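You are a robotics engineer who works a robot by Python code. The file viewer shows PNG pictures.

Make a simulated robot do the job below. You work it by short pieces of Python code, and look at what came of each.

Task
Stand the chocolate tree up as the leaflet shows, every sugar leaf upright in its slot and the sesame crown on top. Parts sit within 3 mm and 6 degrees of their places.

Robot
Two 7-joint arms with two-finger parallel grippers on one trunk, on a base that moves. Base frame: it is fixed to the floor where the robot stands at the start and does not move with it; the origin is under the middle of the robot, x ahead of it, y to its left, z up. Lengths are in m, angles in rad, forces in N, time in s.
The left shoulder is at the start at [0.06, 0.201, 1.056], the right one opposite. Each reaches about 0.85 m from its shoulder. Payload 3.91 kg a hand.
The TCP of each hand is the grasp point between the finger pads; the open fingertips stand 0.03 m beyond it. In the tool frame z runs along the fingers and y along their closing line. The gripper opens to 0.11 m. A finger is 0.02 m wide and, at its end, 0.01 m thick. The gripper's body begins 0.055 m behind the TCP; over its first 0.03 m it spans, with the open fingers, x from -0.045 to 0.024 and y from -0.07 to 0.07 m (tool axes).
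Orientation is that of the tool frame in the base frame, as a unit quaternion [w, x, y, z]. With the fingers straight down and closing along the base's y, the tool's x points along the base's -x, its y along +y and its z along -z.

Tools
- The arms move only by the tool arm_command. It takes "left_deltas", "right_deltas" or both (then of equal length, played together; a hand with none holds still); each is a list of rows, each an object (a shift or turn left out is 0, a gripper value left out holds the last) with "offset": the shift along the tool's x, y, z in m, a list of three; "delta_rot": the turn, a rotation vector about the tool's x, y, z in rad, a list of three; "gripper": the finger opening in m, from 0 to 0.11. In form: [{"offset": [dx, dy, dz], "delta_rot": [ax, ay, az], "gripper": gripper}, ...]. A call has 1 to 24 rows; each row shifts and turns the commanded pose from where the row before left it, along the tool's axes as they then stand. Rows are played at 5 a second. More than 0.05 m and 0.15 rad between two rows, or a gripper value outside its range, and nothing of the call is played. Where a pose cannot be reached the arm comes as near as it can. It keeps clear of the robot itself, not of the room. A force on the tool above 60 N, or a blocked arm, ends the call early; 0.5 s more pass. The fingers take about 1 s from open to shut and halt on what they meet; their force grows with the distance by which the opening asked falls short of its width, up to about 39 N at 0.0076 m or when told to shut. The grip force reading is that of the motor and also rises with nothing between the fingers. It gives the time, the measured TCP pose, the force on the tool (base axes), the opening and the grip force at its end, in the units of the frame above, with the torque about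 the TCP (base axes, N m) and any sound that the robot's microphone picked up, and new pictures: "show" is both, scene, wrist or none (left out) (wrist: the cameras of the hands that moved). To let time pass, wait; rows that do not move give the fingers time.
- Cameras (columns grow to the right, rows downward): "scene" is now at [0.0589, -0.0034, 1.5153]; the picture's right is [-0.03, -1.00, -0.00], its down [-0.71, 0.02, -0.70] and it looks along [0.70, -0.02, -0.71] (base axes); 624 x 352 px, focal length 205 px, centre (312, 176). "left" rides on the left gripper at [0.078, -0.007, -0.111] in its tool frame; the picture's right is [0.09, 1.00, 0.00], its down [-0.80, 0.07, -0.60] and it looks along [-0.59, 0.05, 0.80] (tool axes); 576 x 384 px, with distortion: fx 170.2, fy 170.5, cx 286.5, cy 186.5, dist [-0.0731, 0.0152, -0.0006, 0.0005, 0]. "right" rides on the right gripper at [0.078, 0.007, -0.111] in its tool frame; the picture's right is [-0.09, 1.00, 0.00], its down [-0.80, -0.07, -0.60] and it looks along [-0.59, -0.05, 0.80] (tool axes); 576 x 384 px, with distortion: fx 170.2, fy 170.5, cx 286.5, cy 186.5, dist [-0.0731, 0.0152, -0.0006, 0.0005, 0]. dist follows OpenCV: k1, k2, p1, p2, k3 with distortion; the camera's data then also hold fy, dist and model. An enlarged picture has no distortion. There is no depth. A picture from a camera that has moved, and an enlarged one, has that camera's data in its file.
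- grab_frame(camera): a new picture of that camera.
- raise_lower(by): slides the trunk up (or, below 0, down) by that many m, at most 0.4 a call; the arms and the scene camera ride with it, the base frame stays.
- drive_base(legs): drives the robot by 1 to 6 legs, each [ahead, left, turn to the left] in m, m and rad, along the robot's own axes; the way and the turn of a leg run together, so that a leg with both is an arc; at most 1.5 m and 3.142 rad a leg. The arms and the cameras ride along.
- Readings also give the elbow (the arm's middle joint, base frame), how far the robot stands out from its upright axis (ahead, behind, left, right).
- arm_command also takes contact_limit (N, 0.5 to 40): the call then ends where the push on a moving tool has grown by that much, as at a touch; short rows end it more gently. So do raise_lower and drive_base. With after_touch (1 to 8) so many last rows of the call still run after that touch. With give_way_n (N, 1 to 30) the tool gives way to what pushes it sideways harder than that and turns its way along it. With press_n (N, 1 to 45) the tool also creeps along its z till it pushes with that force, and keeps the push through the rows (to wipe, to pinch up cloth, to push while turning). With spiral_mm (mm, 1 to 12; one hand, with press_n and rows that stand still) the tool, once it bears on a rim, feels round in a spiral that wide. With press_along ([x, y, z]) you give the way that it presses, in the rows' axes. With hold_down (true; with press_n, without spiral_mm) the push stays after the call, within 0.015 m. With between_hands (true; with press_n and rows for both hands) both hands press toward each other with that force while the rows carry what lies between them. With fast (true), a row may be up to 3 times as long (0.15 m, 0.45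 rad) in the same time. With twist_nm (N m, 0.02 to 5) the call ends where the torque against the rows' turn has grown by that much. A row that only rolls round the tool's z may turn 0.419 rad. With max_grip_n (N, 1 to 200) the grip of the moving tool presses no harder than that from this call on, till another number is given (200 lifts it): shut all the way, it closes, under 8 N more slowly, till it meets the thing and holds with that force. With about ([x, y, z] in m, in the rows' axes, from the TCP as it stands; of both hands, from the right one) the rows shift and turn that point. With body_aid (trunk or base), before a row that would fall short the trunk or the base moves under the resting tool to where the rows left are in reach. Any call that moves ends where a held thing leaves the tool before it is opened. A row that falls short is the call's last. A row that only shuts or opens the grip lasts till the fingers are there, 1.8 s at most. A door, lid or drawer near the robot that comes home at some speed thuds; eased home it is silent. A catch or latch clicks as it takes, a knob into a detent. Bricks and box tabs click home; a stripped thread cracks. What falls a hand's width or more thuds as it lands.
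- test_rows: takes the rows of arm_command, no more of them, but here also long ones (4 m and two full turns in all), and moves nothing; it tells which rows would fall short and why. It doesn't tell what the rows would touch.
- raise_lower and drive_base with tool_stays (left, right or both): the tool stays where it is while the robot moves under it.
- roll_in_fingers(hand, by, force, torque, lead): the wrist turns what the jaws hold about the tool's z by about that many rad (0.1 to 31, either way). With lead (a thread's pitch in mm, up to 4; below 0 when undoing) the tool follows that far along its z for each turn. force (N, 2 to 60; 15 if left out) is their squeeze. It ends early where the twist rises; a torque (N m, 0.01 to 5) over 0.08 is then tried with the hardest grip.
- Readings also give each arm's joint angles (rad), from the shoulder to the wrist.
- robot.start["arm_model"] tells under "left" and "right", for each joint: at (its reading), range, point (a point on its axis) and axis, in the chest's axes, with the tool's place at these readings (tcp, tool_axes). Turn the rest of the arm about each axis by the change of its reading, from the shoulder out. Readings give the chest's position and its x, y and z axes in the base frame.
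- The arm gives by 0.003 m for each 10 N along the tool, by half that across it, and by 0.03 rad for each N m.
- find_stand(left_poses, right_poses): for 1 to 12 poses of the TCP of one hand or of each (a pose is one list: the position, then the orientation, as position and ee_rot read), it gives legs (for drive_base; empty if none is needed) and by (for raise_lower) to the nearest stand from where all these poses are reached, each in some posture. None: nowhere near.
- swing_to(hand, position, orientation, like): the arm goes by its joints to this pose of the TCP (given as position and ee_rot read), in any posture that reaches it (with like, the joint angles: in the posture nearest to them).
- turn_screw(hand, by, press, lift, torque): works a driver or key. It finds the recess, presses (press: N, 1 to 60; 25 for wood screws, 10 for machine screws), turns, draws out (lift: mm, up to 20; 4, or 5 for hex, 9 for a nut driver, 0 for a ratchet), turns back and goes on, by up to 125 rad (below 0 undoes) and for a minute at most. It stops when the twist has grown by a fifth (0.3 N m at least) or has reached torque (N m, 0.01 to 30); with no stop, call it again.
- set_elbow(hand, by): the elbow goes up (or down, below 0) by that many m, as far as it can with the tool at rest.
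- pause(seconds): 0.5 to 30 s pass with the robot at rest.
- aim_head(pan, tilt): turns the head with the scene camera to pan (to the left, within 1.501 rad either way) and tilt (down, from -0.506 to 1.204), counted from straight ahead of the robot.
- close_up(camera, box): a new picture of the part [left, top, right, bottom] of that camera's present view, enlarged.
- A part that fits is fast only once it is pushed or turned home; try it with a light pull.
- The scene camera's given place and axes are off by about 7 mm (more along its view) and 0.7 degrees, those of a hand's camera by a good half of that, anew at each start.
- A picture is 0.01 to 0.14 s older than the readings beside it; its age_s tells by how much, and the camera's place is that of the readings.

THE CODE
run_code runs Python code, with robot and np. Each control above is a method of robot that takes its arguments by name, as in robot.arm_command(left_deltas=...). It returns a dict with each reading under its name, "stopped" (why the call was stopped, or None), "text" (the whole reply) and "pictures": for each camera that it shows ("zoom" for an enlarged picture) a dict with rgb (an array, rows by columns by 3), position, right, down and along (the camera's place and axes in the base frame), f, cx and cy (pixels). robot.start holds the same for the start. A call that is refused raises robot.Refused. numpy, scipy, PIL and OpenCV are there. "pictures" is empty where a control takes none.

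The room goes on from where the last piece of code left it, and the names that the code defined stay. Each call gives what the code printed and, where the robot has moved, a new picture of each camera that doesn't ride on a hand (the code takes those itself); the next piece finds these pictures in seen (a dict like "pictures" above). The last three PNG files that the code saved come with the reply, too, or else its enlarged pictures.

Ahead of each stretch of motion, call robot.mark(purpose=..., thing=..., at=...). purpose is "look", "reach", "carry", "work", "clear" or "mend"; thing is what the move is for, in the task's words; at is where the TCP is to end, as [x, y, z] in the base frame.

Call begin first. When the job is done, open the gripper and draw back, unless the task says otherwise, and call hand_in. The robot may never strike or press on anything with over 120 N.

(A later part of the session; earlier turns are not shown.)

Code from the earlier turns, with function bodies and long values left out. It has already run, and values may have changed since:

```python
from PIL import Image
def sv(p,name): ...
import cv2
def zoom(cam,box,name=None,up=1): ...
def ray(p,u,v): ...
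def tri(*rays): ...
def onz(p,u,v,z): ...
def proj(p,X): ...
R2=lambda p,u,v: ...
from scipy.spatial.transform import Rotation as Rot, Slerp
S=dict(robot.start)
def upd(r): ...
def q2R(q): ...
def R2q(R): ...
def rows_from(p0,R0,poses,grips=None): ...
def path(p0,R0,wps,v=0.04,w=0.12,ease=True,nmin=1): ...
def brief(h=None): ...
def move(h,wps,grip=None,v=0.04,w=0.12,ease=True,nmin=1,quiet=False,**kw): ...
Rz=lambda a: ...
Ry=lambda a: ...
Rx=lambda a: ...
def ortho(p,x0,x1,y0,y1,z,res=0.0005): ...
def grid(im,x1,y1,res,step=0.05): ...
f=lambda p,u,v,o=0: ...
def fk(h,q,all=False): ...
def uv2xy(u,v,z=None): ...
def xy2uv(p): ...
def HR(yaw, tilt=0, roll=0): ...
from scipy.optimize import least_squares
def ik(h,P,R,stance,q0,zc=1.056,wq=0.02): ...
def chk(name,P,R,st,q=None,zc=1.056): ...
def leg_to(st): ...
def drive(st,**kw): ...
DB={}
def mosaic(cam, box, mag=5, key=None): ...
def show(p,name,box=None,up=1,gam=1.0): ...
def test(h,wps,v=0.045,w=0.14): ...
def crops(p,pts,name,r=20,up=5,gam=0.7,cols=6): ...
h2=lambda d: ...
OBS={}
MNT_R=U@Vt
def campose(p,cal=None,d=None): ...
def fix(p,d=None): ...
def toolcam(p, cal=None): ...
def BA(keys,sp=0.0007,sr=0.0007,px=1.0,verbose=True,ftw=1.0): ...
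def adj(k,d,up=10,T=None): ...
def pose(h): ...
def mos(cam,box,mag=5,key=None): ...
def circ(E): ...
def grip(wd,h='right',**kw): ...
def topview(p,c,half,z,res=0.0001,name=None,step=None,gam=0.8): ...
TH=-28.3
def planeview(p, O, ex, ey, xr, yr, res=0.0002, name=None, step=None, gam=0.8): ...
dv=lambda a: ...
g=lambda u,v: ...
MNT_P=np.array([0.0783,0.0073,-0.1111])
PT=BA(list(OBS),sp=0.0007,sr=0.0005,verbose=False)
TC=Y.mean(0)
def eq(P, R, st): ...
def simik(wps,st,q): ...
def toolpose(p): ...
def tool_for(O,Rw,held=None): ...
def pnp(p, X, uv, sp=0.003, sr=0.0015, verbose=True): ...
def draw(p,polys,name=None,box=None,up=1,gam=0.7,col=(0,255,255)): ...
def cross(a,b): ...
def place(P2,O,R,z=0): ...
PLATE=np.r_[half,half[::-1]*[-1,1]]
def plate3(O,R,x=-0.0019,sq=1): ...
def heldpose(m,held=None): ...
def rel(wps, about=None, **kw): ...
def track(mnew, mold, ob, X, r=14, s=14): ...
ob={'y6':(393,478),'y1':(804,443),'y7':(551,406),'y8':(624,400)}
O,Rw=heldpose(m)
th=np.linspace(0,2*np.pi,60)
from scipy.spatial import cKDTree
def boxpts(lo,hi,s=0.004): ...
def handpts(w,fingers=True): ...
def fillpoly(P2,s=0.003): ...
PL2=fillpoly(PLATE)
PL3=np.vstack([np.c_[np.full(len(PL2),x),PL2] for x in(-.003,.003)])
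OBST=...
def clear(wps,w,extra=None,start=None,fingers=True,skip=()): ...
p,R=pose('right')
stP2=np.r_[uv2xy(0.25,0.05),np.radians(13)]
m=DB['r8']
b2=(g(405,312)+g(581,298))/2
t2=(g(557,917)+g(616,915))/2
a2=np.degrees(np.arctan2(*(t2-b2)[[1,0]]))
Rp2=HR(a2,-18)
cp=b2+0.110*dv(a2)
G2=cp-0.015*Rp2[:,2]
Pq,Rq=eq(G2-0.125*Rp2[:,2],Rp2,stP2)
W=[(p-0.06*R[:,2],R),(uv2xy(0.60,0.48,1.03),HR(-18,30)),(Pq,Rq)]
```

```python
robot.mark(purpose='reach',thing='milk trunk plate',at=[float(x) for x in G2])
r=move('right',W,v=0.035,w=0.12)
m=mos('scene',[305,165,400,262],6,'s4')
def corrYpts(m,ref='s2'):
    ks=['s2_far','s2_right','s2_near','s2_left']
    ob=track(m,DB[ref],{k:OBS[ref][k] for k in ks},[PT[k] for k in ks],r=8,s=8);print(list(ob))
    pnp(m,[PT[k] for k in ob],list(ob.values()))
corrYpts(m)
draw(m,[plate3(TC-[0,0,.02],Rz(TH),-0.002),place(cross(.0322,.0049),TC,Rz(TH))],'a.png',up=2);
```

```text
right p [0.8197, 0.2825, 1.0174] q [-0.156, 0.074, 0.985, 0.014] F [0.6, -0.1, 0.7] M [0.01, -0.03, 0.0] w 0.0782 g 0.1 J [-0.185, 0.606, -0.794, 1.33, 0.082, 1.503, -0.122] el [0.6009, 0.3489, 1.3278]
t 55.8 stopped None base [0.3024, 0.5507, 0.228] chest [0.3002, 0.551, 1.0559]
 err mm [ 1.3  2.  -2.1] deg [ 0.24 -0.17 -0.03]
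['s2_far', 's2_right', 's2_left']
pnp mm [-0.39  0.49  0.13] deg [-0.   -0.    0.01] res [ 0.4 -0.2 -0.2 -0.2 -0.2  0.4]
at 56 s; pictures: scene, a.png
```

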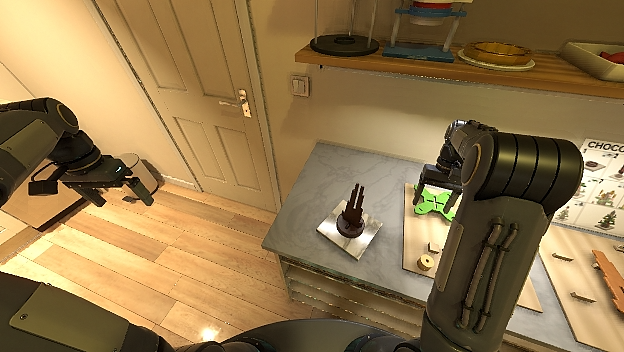

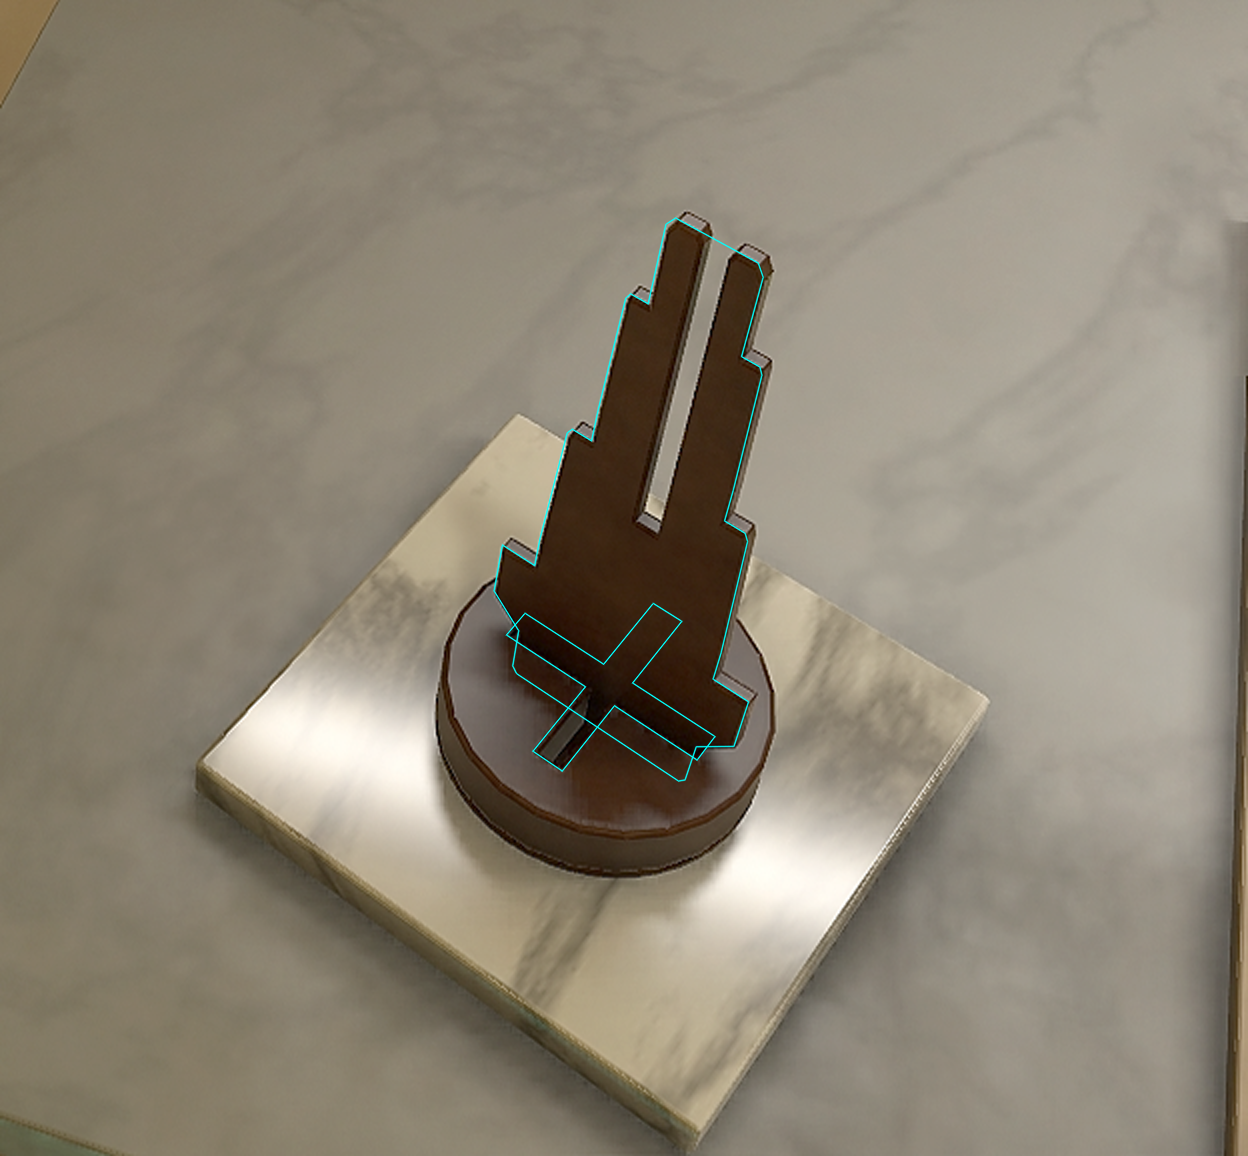

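```python
r=drive(stP2)
m=mos('right',[100,20,410,225],5,'r16')
r=move('right',[(G2-0.035*Rp2[:,2],Rp2)],v=0.035)
m=mos('right',[170,0,410,225],5,'r17')
ims=[planeview(DB[k],b2,dv(a2-90),dv(a2),(-.05,.05),(-.01,.15),0.0002,step=0.01) for k in('r16','r17')]
Image.fromarray(np.hstack(ims)).save('a.png');show(DB['r16'],'b.png',gam=.8)
```

```text
right p [0.7723, -0.2515, 1.018] q [-0.156, 0.073, 0.985, 0.014] F [0.4, -0.7, 0.4] M [-0.02, 0.0, -0.01] w 0.0782 g 0.1 J [-0.185, 0.606, -0.792, 1.33, 0.082, 1.503, -0.122] el [0.5518, -0.1823, 1.3311]
t 59.0 stopped None base [0.251, 0.014, 0.229] chest [0.2535, 0.0191, 1.0562]
right p [0.743, -0.2484, 0.9341] q [-0.156, 0.073, 0.985, 0.014] F [-0.3, -0.2, 0.7] M [0.0, -0.03, 0.0] w 0.0782 g 0.1 J [-0.147, 0.649, -0.763, 1.557, 0.101, 1.23, -0.147] el [0.5688, -0.1795, 1.3187]
t 60.2 stopped None base [0.251, 0.0142, 0.229] chest [0.2534, 0.0188, 1.0562]
 err mm [0.6 0.5 0.6] deg [ 0.38 -0.11  0.08]
at 60 s; pictures: scene, a.png, b.png
```

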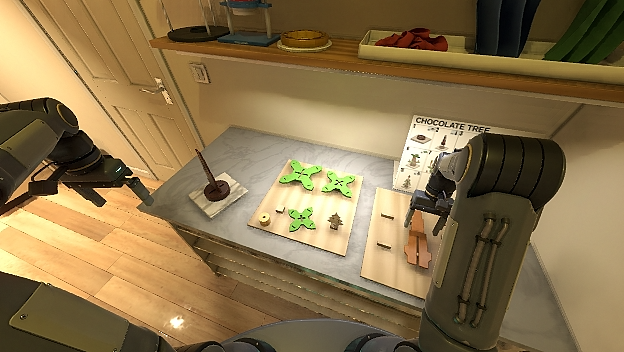

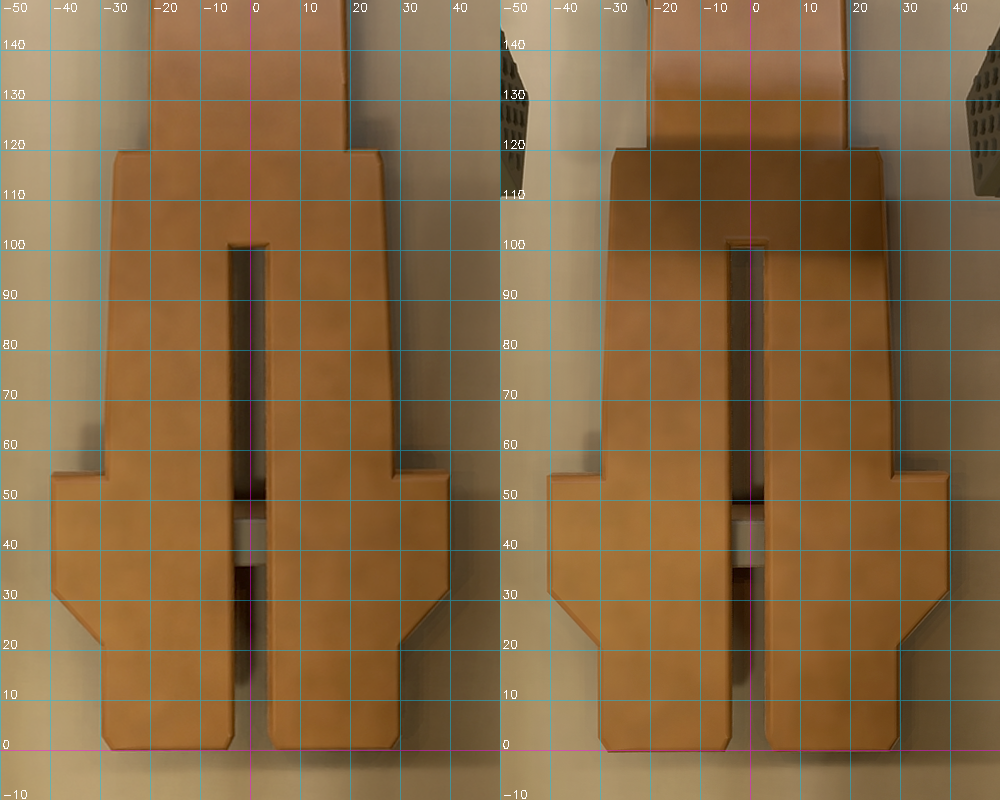

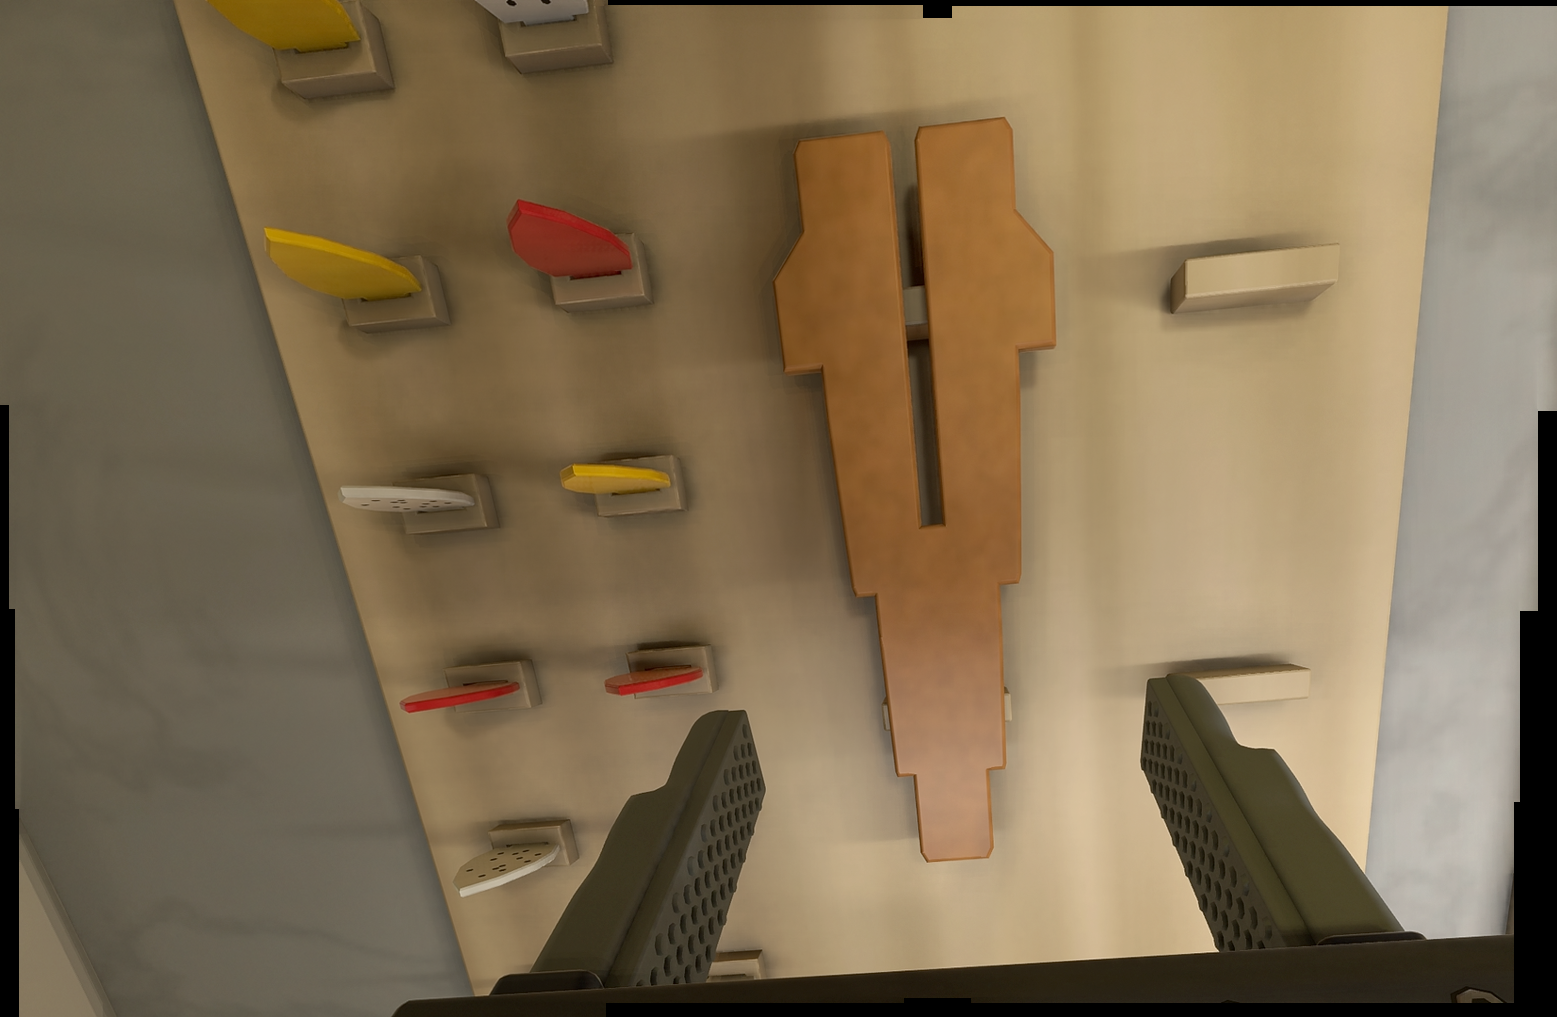

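```python
Rp2=HR(a2+0.25,-18)
r=move('right',[(G2-0.0009*dv(a2-90),Rp2)],v=0.015,contact_limit=8)
m=mos('right',[170,0,410,225],5,'r18')
r=grip(0.0,max_grip_n=22)
m=mos('right',[170,0,410,225],5,'r19');show(m,'a.png',gam=0.7)
ims=[planeview(DB[k],b2,dv(a2-90),dv(a2),(-.05,.05),(-.01,.15),0.0002,step=0.01) for k in('r18','r19')]
Image.fromarray(np.hstack(ims)).save('b.png')
```

```text
right p [0.7295, -0.2471, 0.9012] q [-0.156, 0.075, 0.985, 0.01] F [0.0, -0.1, 1.0] M [-0.02, 0.01, 0.0] w 0.0782 g 0.0 J [-0.126, 0.684, -0.747, 1.632, 0.112, 1.119, -0.154] el [0.5799, -0.1828, 1.3112]
t 62.1 stopped None base [0.251, 0.0142, 0.229] chest [0.2534, 0.0187, 1.0562]
 err mm [-2.1 -0.7 -0.5] deg [-0.25 -0.15 -0.1 ]
right p [0.7298, -0.2467, 0.9015] q [-0.157, 0.074, 0.985, 0.008] F [0.6, -0.2, 0.0] M [0.0, -0.13, 0.0] w 0.0525 g 20.7 J [-0.127, 0.686, -0.747, 1.628, 0.112, 1.124, -0.15] el [0.5759, -0.1792, 1.3128]
t 63.9 stopped None base [0.251, 0.0142, 0.229] chest [0.2534, 0.0187, 1.0562]
at 64 s; pictures: scene, a.png, b.png
```

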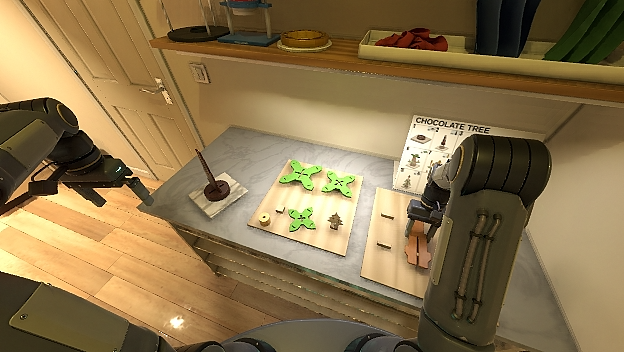

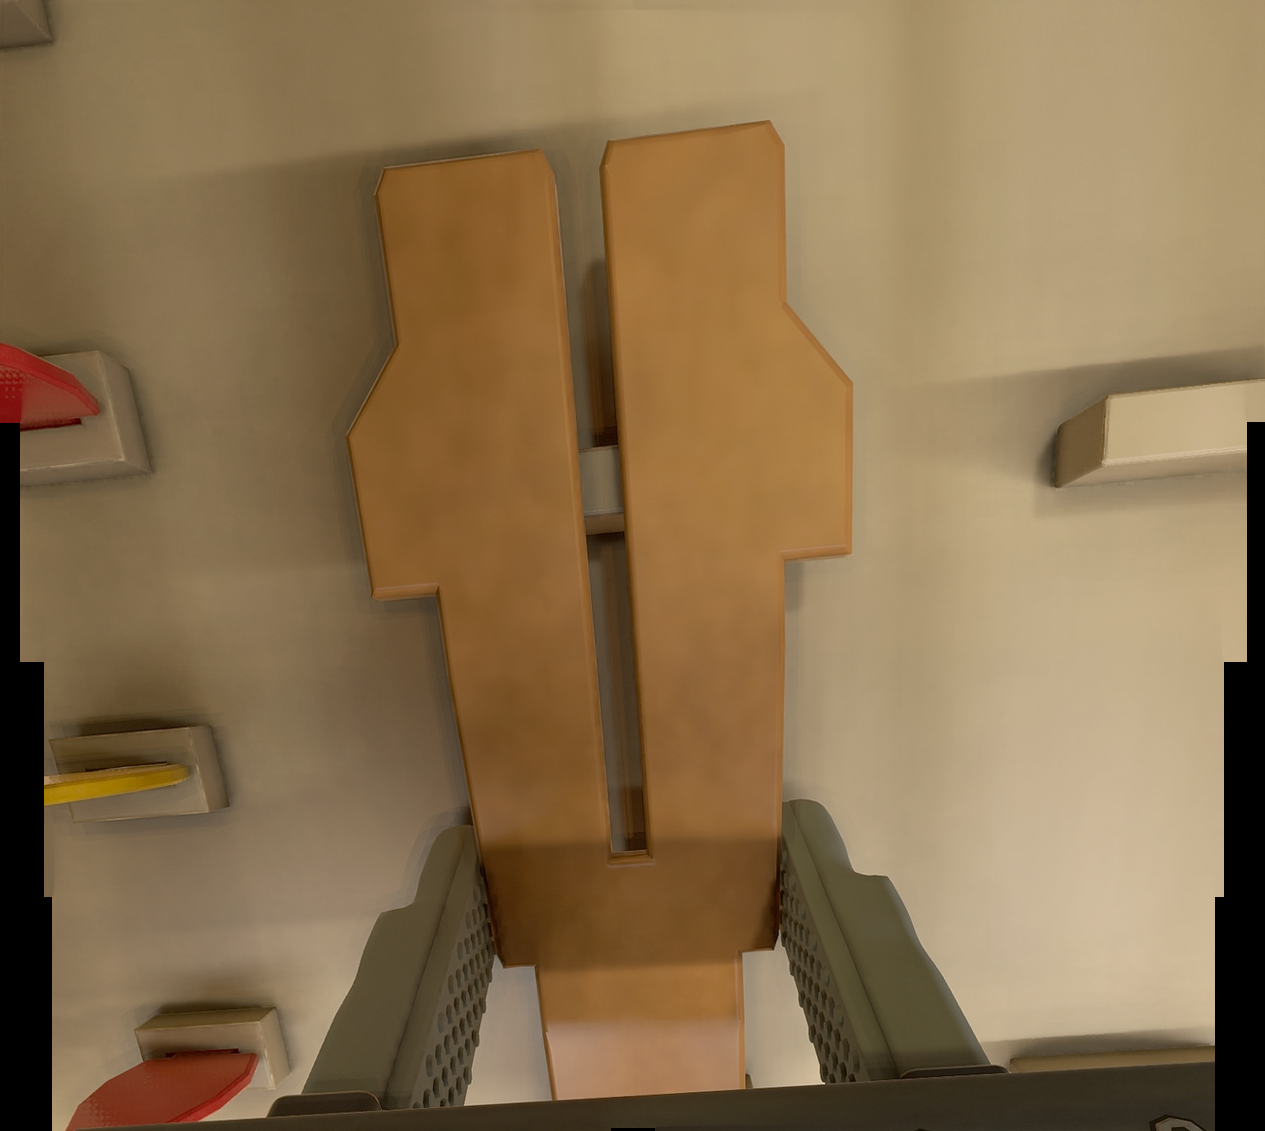

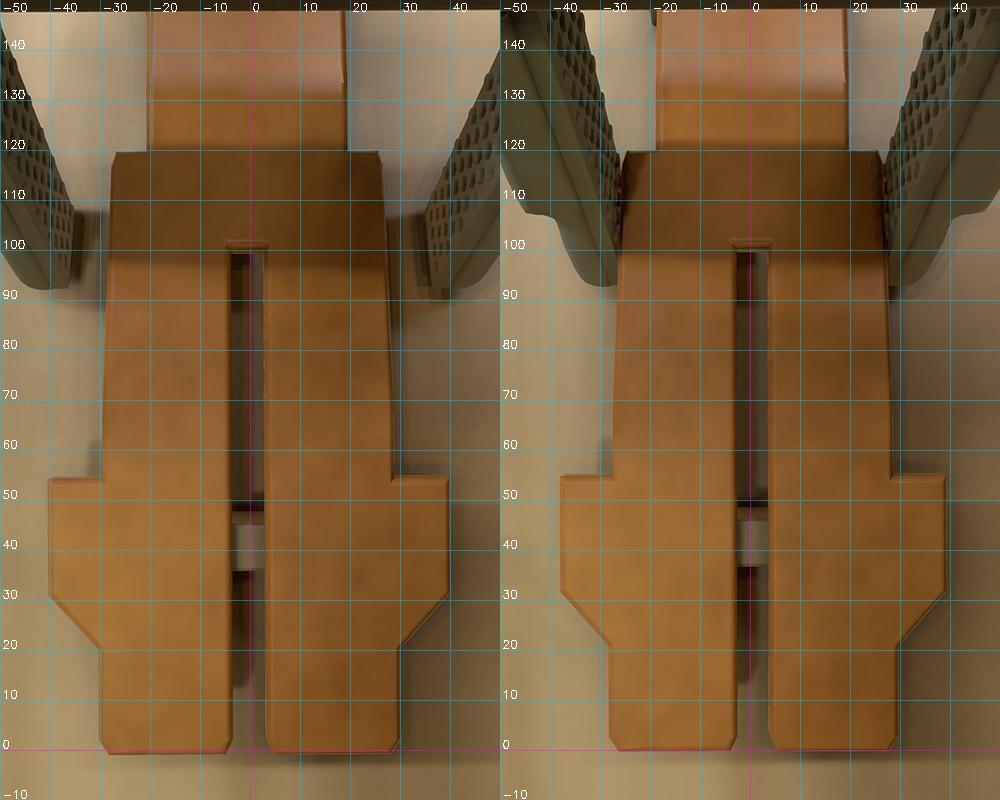

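```python
m=DB['r19'];z=0.8888
pts=[g(*a) for a in[(384,168),(770,120),(373,600),(851,553),(504,968),(773,949)]]
mid=[(pts[i]+pts[i+1])/2 for i in(0,2,4)]
ax=mid[2]-mid[0];aa=np.degrees(np.arctan2(ax[1],ax[0]));print(aa,np.linalg.norm(ax),np.linalg.norm(mid[1]-mid[0]))
tp,tR=toolpose(m);O=mid[0].copy();O[2]=0.887
Rpl=np.array([[0,0,-1.],dv(aa+90),dv(aa)]).T
HELD=(tR.T@(O-tp),tR.T@Rpl);print(HELD[0],np.degrees(Rot.from_matrix(HR(0,72)@HELD[1]).as_rotvec()))
stB=np.r_[uv2xy(0.24,0.37),np.radians(13)]
P,Rw_=tool_for(np.r_[TC[:2],1.112],Rz(TH+90))
Pq,Rq=eq(P,Rw_,stB);p,R=pose('right')
mid=Slerp([0,1],Rot.from_matrix([R,Rq]))(0.35).as_matrix()
W=[(p+[0,0,0.05],R),(np.r_[(0.8*p+0.2*Pq)[:2],1.09],mid),(Pq,Rq)]
ex=PL3@HELD[1].T+HELD[0]
clear(W,0.053,ex);test('right',W+[(Pq-[0,0,.12],Rq),(Pq-[0,0,.235],Rq)])
simik([(p,R)]+W+[(Pq-[0,0,.12],Rq),(Pq-[0,0,.235],Rq)],S['robot x, y, heading'],np.array(S['right_joint angles']))
```

```text
-8.506874003178499 0.12005577437488733 0.055162017788232744
[1.03761270e-01 4.32150940e-05 4.77854708e-02] [-0.00359047  0.00608039  0.36328911]
{'table': (0.0025, 0)}
every row is in reach
   [-0.19  0.61 -0.78  1.59  0.07  1.25 -0.12] e 0.000 m 0.76 [ 0.57 -0.12] 1.33
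   [-0.49  0.09 -0.66  1.75 -0.02  1.09 -0.2 ] e 0.000 m 0.90 [ 0.43 -0.21] 1.38
   [-0.34  0.26  0.21  1.8   0.92  0.16 -1.33] e 0.004 m 0.85 [ 0.48 -0.18] 1.37
   [ 0.38  0.68  1.03  2.01  0.56 -0.3  -1.38] e 0.001 m 0.64 [ 0.61 -0.21] 1.28
   [ 0.48  1.08  1.01  2.08  0.2  -0.53 -1.42] e 0.000 m 0.58 [ 0.68 -0.21] 1.16
at 64 s; pictures: scene
```

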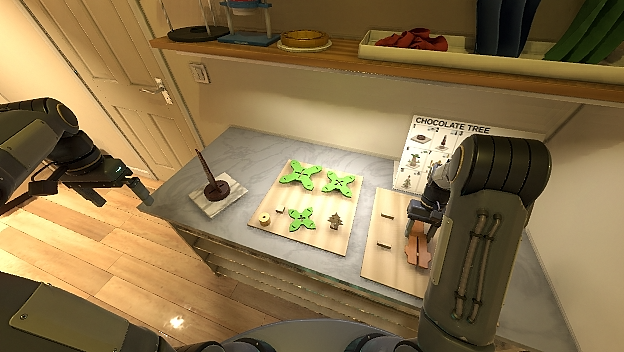

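```python
robot.mark(purpose='carry',thing='milk trunk plate',at=[float(x) for x in P-[0,0,0.232]])
r=upd(robot.raise_lower(by=0.08));brief('right')
p,R=pose('right')
W=[(np.r_[(0.8*p+0.2*Pq)[:2],1.10],mid),(Pq,Rq)]
clear(W,0.053,ex);test('right',W+[(Pq-[0,0,.12],Rq),(Pq-[0,0,.235],Rq)])
r=move('right',W,v=0.03,w=0.11);print(r['text'][-500:])
```

```text
right p [0.73, -0.2459, 0.981] q [-0.157, 0.074, 0.985, 0.008] F [0.4, 0.8, -0.1] M [0.04, -0.01, -0.01] w 0.0527 g 20.1 J [-0.133, 0.693, -0.757, 1.627, 0.12, 1.124, -0.155] el [0.5774, -0.1745, 1.3918]
t 65.4 stopped None base [0.251, 0.0142, 0.229] chest [0.2533, 0.0176, 1.1355]
{'table': (0.0832, 0)}
every row is in reach
right p [0.7258, 0.1776, 1.225] q [0.506, -0.413, 0.694, 0.302] F [0.7, 0.2, -0.4] M [-0.04, 0.02, -0.03] w 0.0527 g 20.3 J [-0.4, 0.335, 0.061, 1.974, 2.192, 0.267, -2.646] el [0.4707, -0.2109, 1.4486]
t 70.0 stopped None base [0.251, 0.0142, 0.229] chest [0.2521, 0.0187, 1.1354]
 err mm [-1.7 -1.5  0.6] deg [ 0.11 -0.16  0.04]
th: 0.0527
right_grasp_force: 20.3
right_joint angles: [-0.4, 0.335, 0.061, 1.974, 2.192, 0.267, -2.646]
right_elbow: [0.4707, -0.2109, 1.4486]
right joints allow a turn about the tool's z of: [6.283, -0.524]
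trunk travel left (down, up): [-0.58, 0.01]
robot x, y, heading: [0.251, 0.0142, 0.229]
stands out: [0.548, 0.287, 0.533, 0.339]
chest position: [0.2521, 0.0187, 1.1354]
chest axes: [[0.9736, 0.2283, -0.0015], [-0.2283, 0.9736, -0.0007], [0.0013, 0.001, 1.0]]
head pan, tilt: [-0.024, 0.789]
at 70 s; pictures: scene
```

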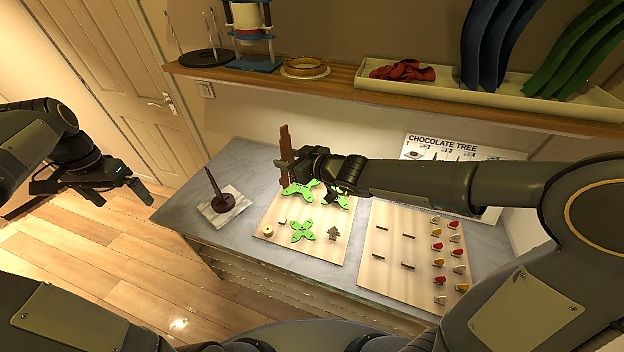

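```python
m=mos('scene',[405,205,490,315],6,'s5_leaves');show(m,'c.png',up=1.5)
m=mos('scene',[250,170,355,255],6,'s5_stars')
r=drive(stB)
m=mos('right',[170,0,410,200],5,'r20');show(m,'a.png',gam=0.7)
m=mos('scene',[220,110,324,280],6,'s6');show(m,'b.png')
p,R=pose('right');test('right',[(p-[0,0,.12],R),(p-[0,0,.235],R)])
```

```text
right p [0.7604, 0.4968, 1.2248] q [0.504, -0.413, 0.696, 0.301] F [-0.4, 0.1, -1.4] M [-0.02, 0.0, -0.02] w 0.0527 g 20.2 J [-0.398, 0.337, 0.063, 1.972, 2.189, 0.265, -2.642] el [0.5039, 0.1099, 1.4513]
t 72.5 stopped None base [0.2873, 0.3418, 0.229] chest [0.2845, 0.3394, 1.1361]
every row is in reach
at 73 s; pictures: scene, c.png, a.png, b.png
```

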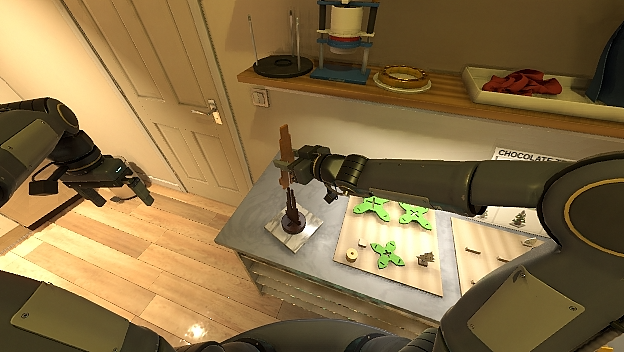

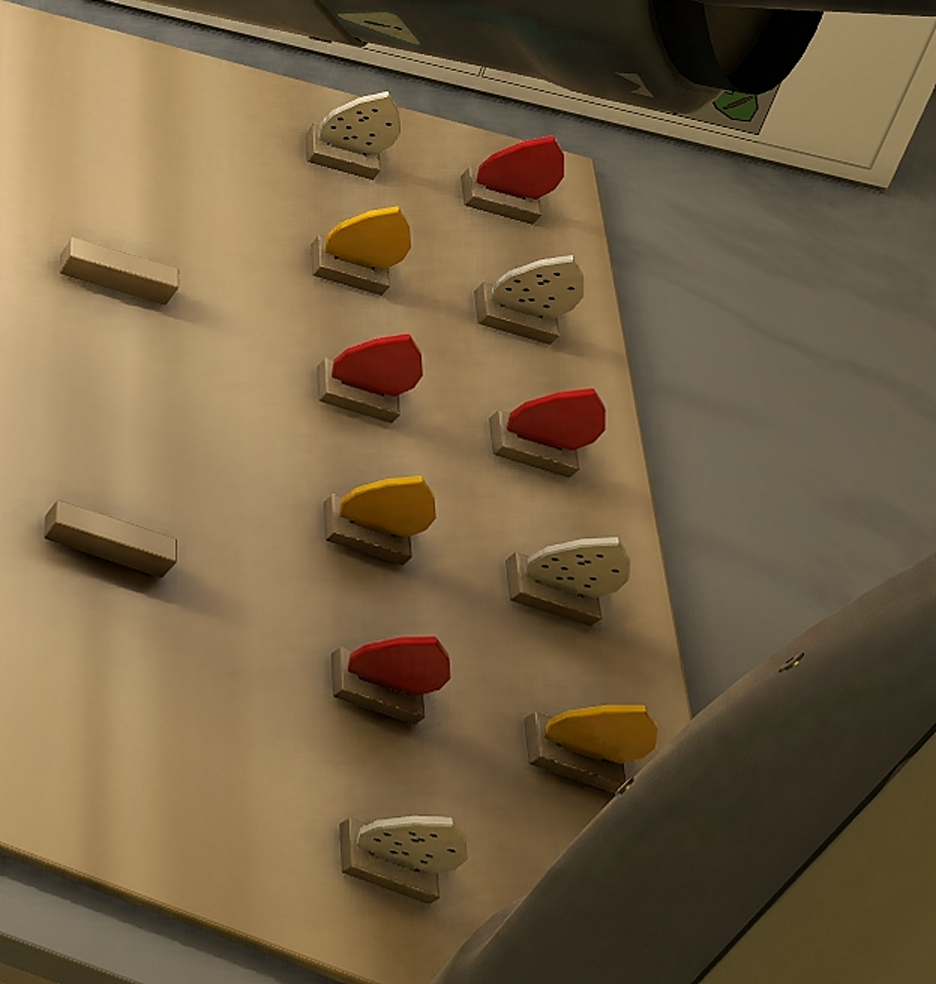

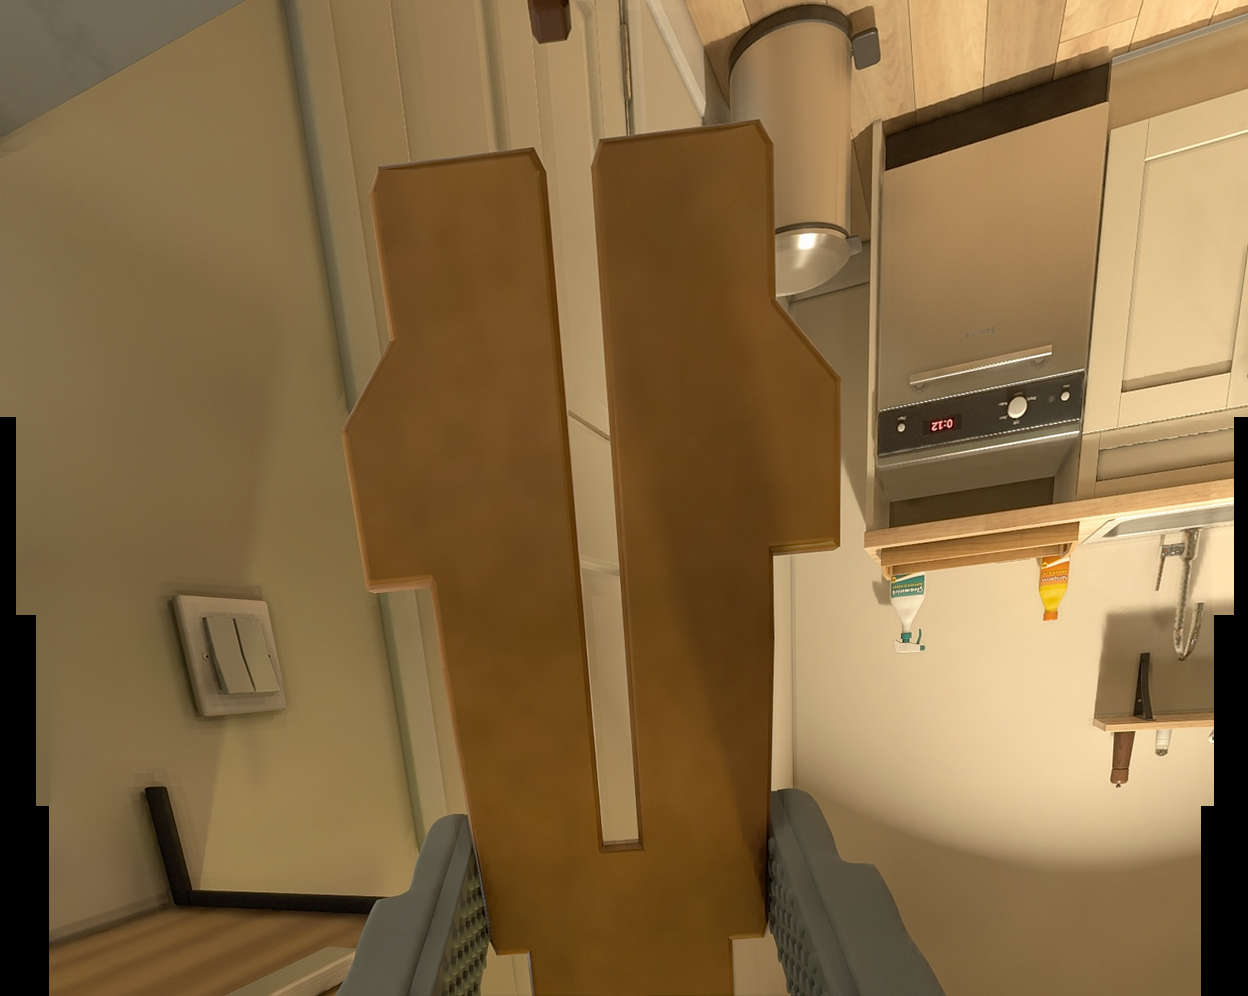

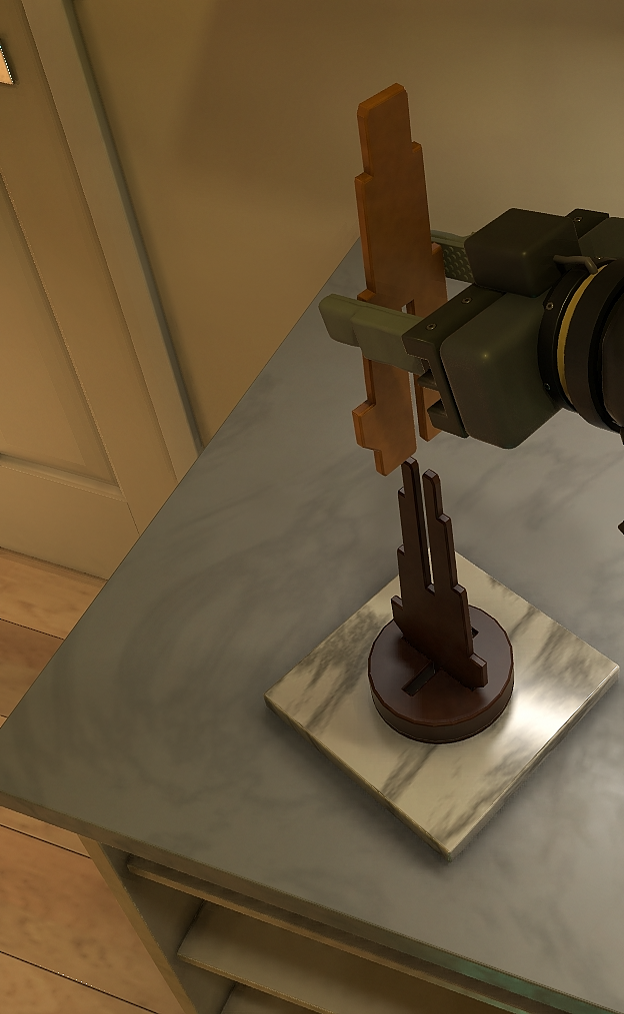

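```python
ms=DB['s6'];corrYpts(ms)
m=DB['r20'];O,Rw=heldpose(m);R2w=Rz(TH+90);print('plate2 rel',(R2w.T@(O-TC)*1e3).round(2),np.degrees(Rot.from_matrix(R2w.T@Rw).as_rotvec()).round(2))
O1=TC-[0,0,.02]
def slot3(O,R,x,top): 
    P=np.array([(-.0033,.2125),(-.0033,.1),(.0033,.1),(.0033,.2125)]) if top else np.array([(-.0033,0),(-.0033,.1005),(.0033,.1005),(.0033,0)])
    return np.c_[np.full(4,x),P]@R.T+O
Y_=(255,255,0);C_=(0,255,255)
draw(ms,[plate3(O1,Rz(TH),-.003),slot3(O1,Rz(TH),-.003,1),plate3(O,Rw,-.003,.968),slot3(O,Rw,-.003,0)],'a.png',box=[330,380,500,600],up=5,col=[C_,C_,Y_,Y_])
draw(m,[plate3(O1,Rz(TH),-.003),plate3(O1,Rz(TH),.003),plate3(O,Rw,-.0019,.968),slot3(O,Rw,-.0019,0)],'b.png',box=[350,0,850,350],up=2,col=[C_,C_,Y_,Y_]);
```

```text
['s2_near', 's2_left']
pnp mm [-1.   -1.08  3.44] deg [ 0.01 -0.01  0.02] res [ 1.8  0.4 -2.  -0.5]
plate2 rel [ -3.77   1.44 212.68] [ 0.06 -0.11  0.09]
at 73 s; pictures: a.png, b.png
```

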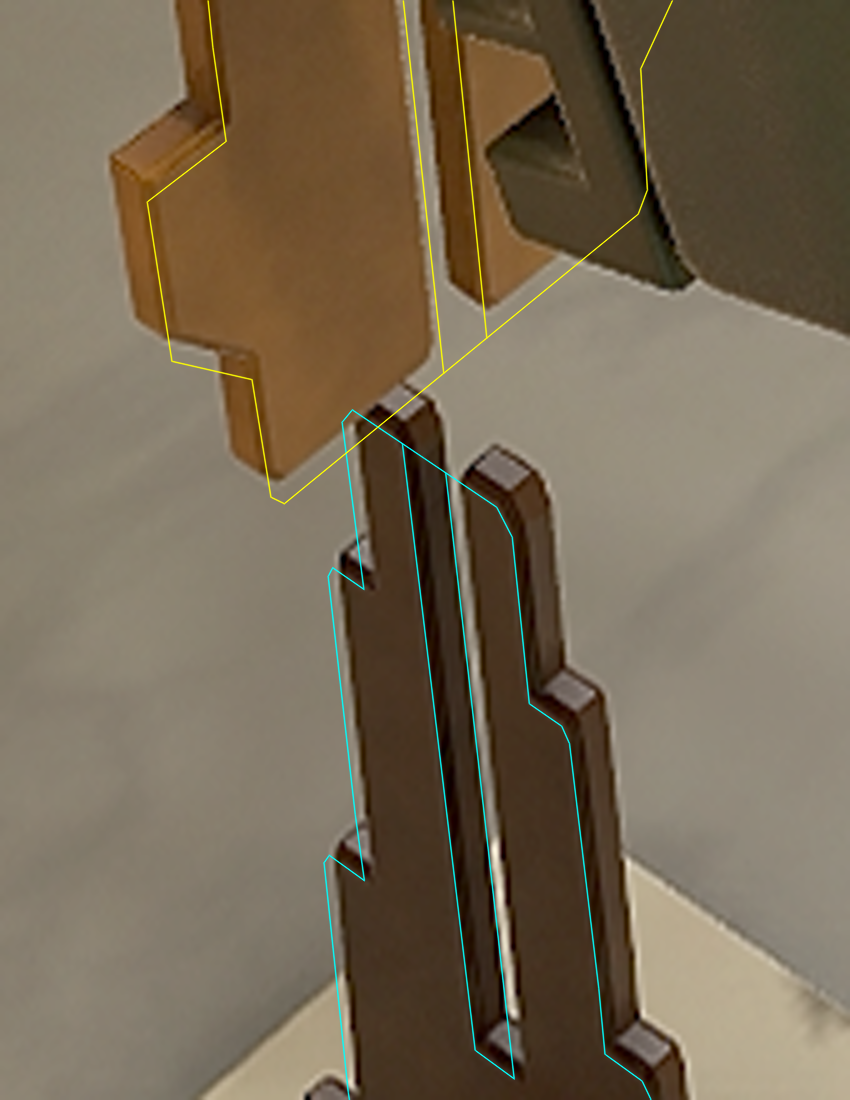

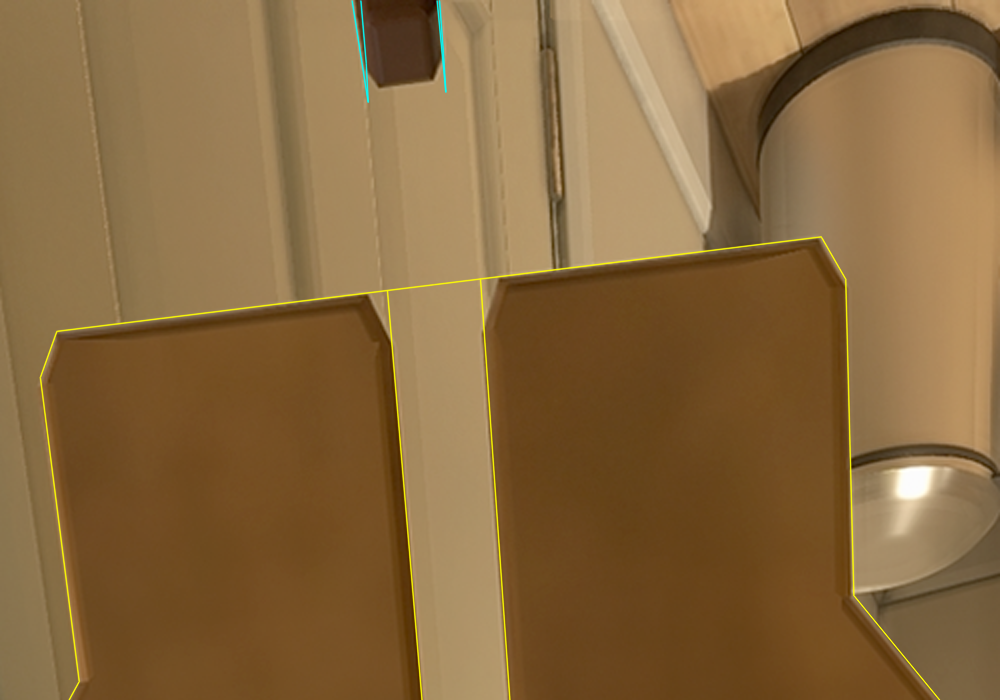

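```python
d5=lambda u,v:(330+(u+.5)/5-.5,380+(v+.5)/5-.5)
X1=[O1+Rz(TH)@np.array(a)/1e3 for a in[(0,7.9,212.5),(0,-7.9,212.5),(0,-15.5,180.3),(0,-23,120)]]+[PT[k] for k in('s2_near','s2_left','s2_right')]
uv=[d5(402,402),d5(497,468),d5(570,692),d5(647,1043),(450,851),(265,698),(620,668)]
pnp(ms,X1,uv,sp=0.002,sr=0.002)
def fitoff(p,pts,uv,O,Rw,Rf,sd):
    def res(d): return np.r_[np.concatenate([proj(p,O+Rf@d+Rw@np.array(a)/1e3)-b for a,b in zip(pts,uv)]),d/np.array(sd)]
    s=least_squares(res,np.zeros(3),x_scale=1e-3);print('off',(s.x*1e3).round(2),s.fun.round(1));return s.x
d_=fitoff(ms,[(0,33.4,55),(-2.3,27,0)],[d5(168,140),d5(277,482)],O,Rw,R2w,[.003,.0003,.001])
O2=O+R2w@d_
draw(ms,[plate3(O1,Rz(TH),-.003),slot3(O1,Rz(TH),-.003,1),plate3(O2,Rw,-.003,.968),slot3(O2,Rw,-.003,0)],'a.png',box=[300,60,500,620],up=2.2,col=[C_,C_,Y_,Y_]);
print((R2w.T@(O2-TC)*1e3).round(2))
```

```text
pnp mm [-0.12 -0.08  0.38] deg [ 0.08 -0.02 -0.03] res [-0.8 -0.5  1.   0.2  0.3 -0.1  0.3  0.7 -0.   3.3  0.2 -2.6 -1.4 -0.5]
off [ 0.91 -0.06  0.37] [-0.8 -0.1  0.7  0.5  0.3 -0.2  0.4]
[ -2.86   1.38 213.05]
at 73 s; pictures: a.png
```

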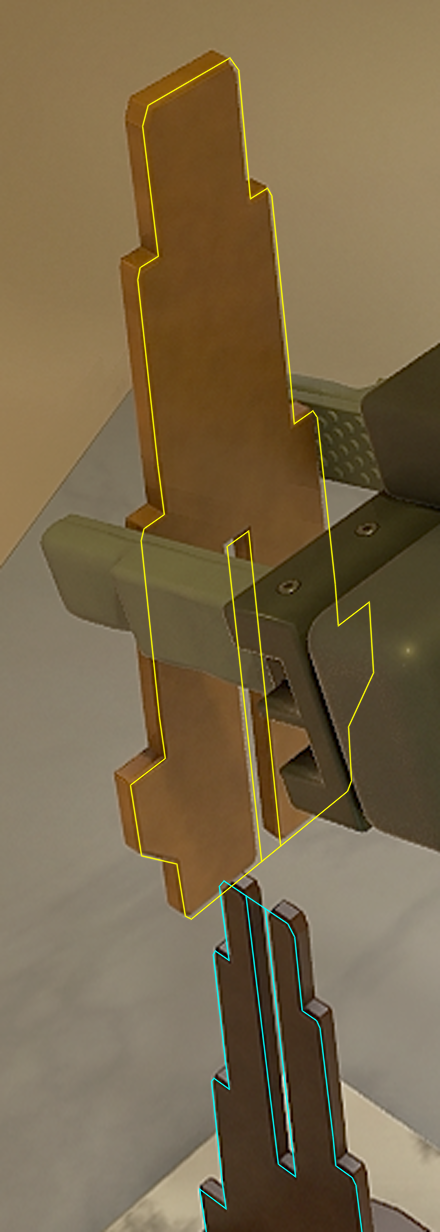

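```python
r=rel([np.r_[(TC-O2)[:2],-0.017]],v=0.006)
m=mos('right',[170,0,410,200],5,'r21');ms=mos('scene',[245,150,349,262],6,'s7')
O,Rw=heldpose(m);print('plate2 rel',(R2w.T@(O-TC)*1e3).round(2),np.degrees(Rot.from_matrix(R2w.T@Rw).as_rotvec()).round(2))
ks=list(range(4));ob=track(ms,DB['s6'],dict(zip(range(7),uv)),X1,r=8,s=8);print(list(ob));pnp(ms,[X1[k] for k in ob],list(ob.values()),sp=0.002,sr=0.002)
On=np.r_[TC[:2],O2[2]-0.017]
c=proj(ms,On).astype(int)
draw(ms,[plate3(O1,Rz(TH),-.003),slot3(O1,Rz(TH),-.003,1),plate3(On,R2w,-.003,.968),slot3(On,R2w,-.003,0)],'a.png',box=[c[0]-85,c[1]-110,c[0]+85,c[1]+90],up=5,col=[C_,C_,Y_,Y_])
draw(m,[plate3(O1,Rz(TH),-.003),plate3(O1,Rz(TH),.003),plate3(O,Rw,-.0019,.968),slot3(O,Rw,-.0019,0)],'b.png',box=[350,0,850,350],up=2,col=[C_,C_,Y_,Y_]);
```

```text
right p [0.7608, 0.4996, 1.2097] q [0.505, -0.413, 0.695, 0.301] F [-0.1, 0.7, -0.3] M [-0.02, 0.01, 0.0] w 0.0527 g 20.2 J [-0.431, 0.372, 0.003, 1.988, 2.265, 0.321, -2.723] el [0.5066, 0.123, 1.4461]
t 73.8 stopped None base [0.2873, 0.3416, 0.229] chest [0.2843, 0.3379, 1.1346]
 err mm [ 1.2 -1.4  0.9] deg [-0.12 -0.07 -0.04]
plate2 rel [ -1.76  -1.88 196.52] [-0.06 -0.03  0.05]
[1, 2, 3, 4, 5]
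pnp mm [-0.71  0.14  1.04] deg [ 0.06  0.01 -0.06] res [ 0.4 -0.1 -0.2 -0.4 -0.2  0.5 -0.2  2.4  0.2 -3. ]
at 74 s; pictures: scene, a.png, b.png
```

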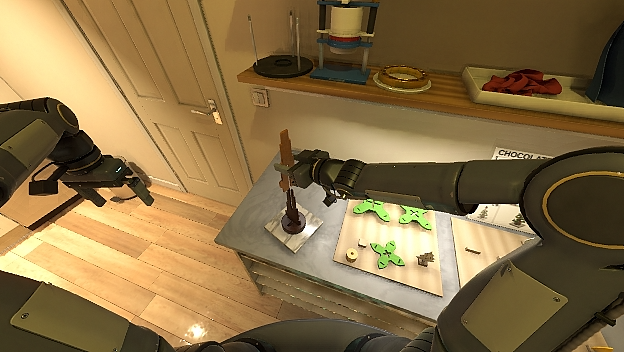

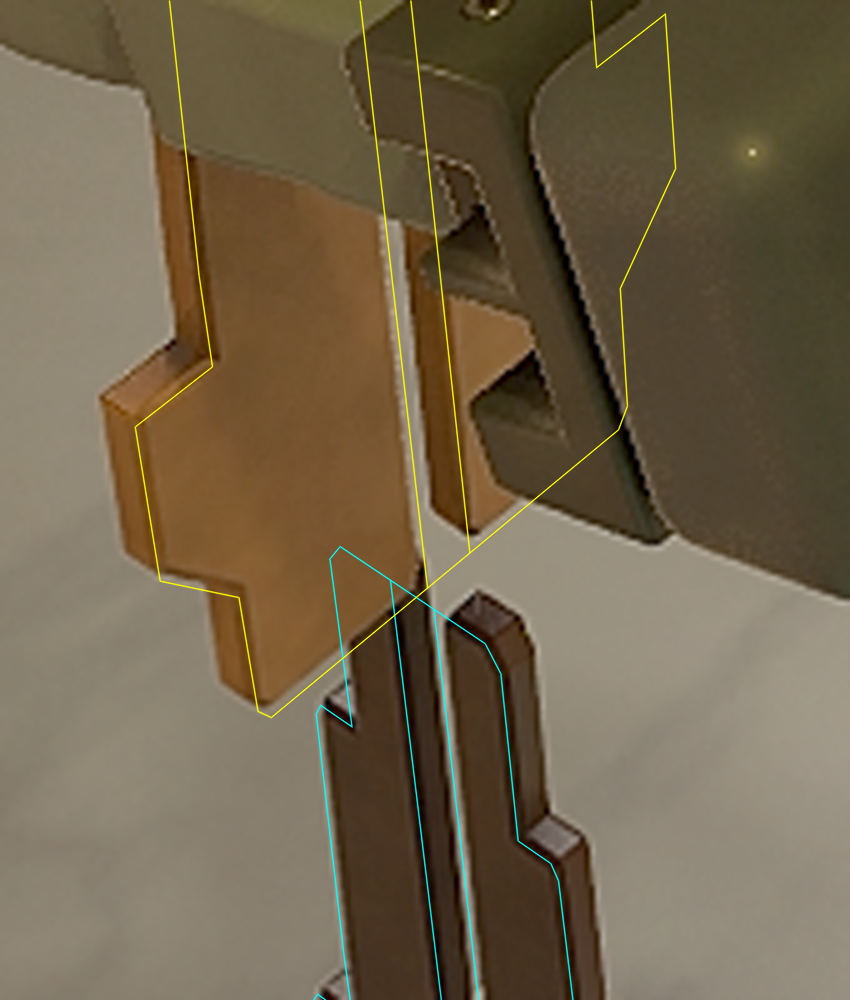

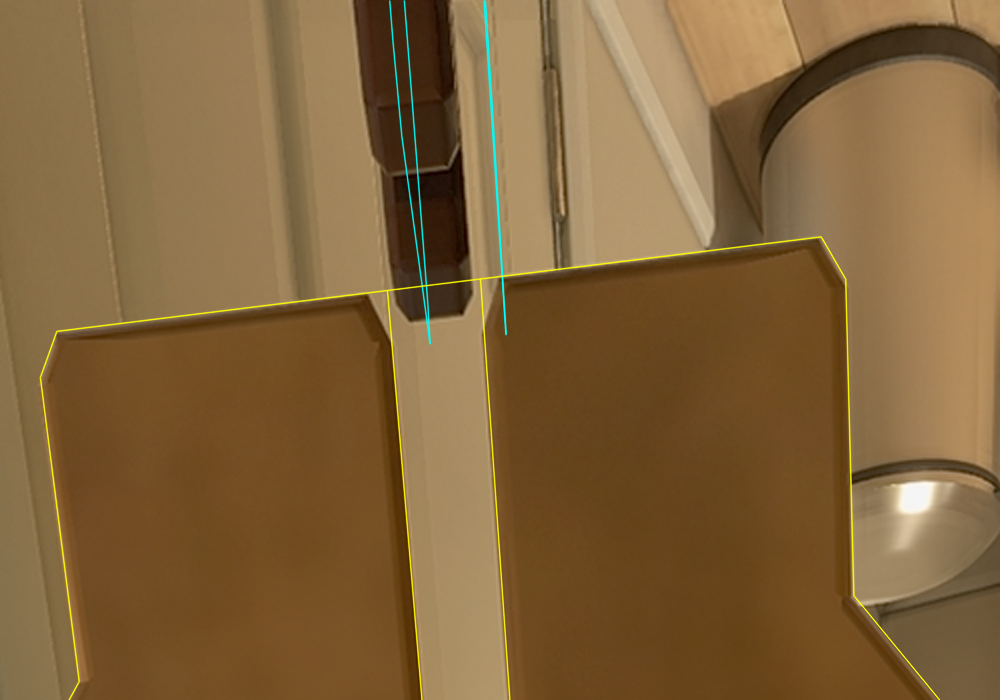

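```python
r=upd(robot.raise_lower(by=-0.098,contact_limit=5));brief('right')
m=mos('right',[170,0,410,200],5,'r22');ms=mos('scene',[240,120,344,262],6,'s8')
O,Rw=heldpose(m);print('plate2 rel',(R2w.T@(O-TC)*1e3).round(2))
show(m,'b.png',gam=.7);show(ms,'a.png',up=1.6,gam=.7)
```

```text
right p [0.7597, 0.4976, 1.1116] q [0.504, -0.413, 0.696, 0.301] F [-0.4, 0.4, -0.8] M [-0.01, 0.01, 0.01] w 0.0527 g 19.9 J [-0.433, 0.377, -0.002, 1.993, 2.274, 0.33, -2.733] el [0.5118, 0.1182, 1.3559]
t 80.5 stopped None base [0.2873, 0.3417, 0.229] chest [0.2841, 0.3382, 1.0405]
plate2 rel [-1.87 -0.91 97.45]
at 81 s; pictures: scene, b.png, a.png
```

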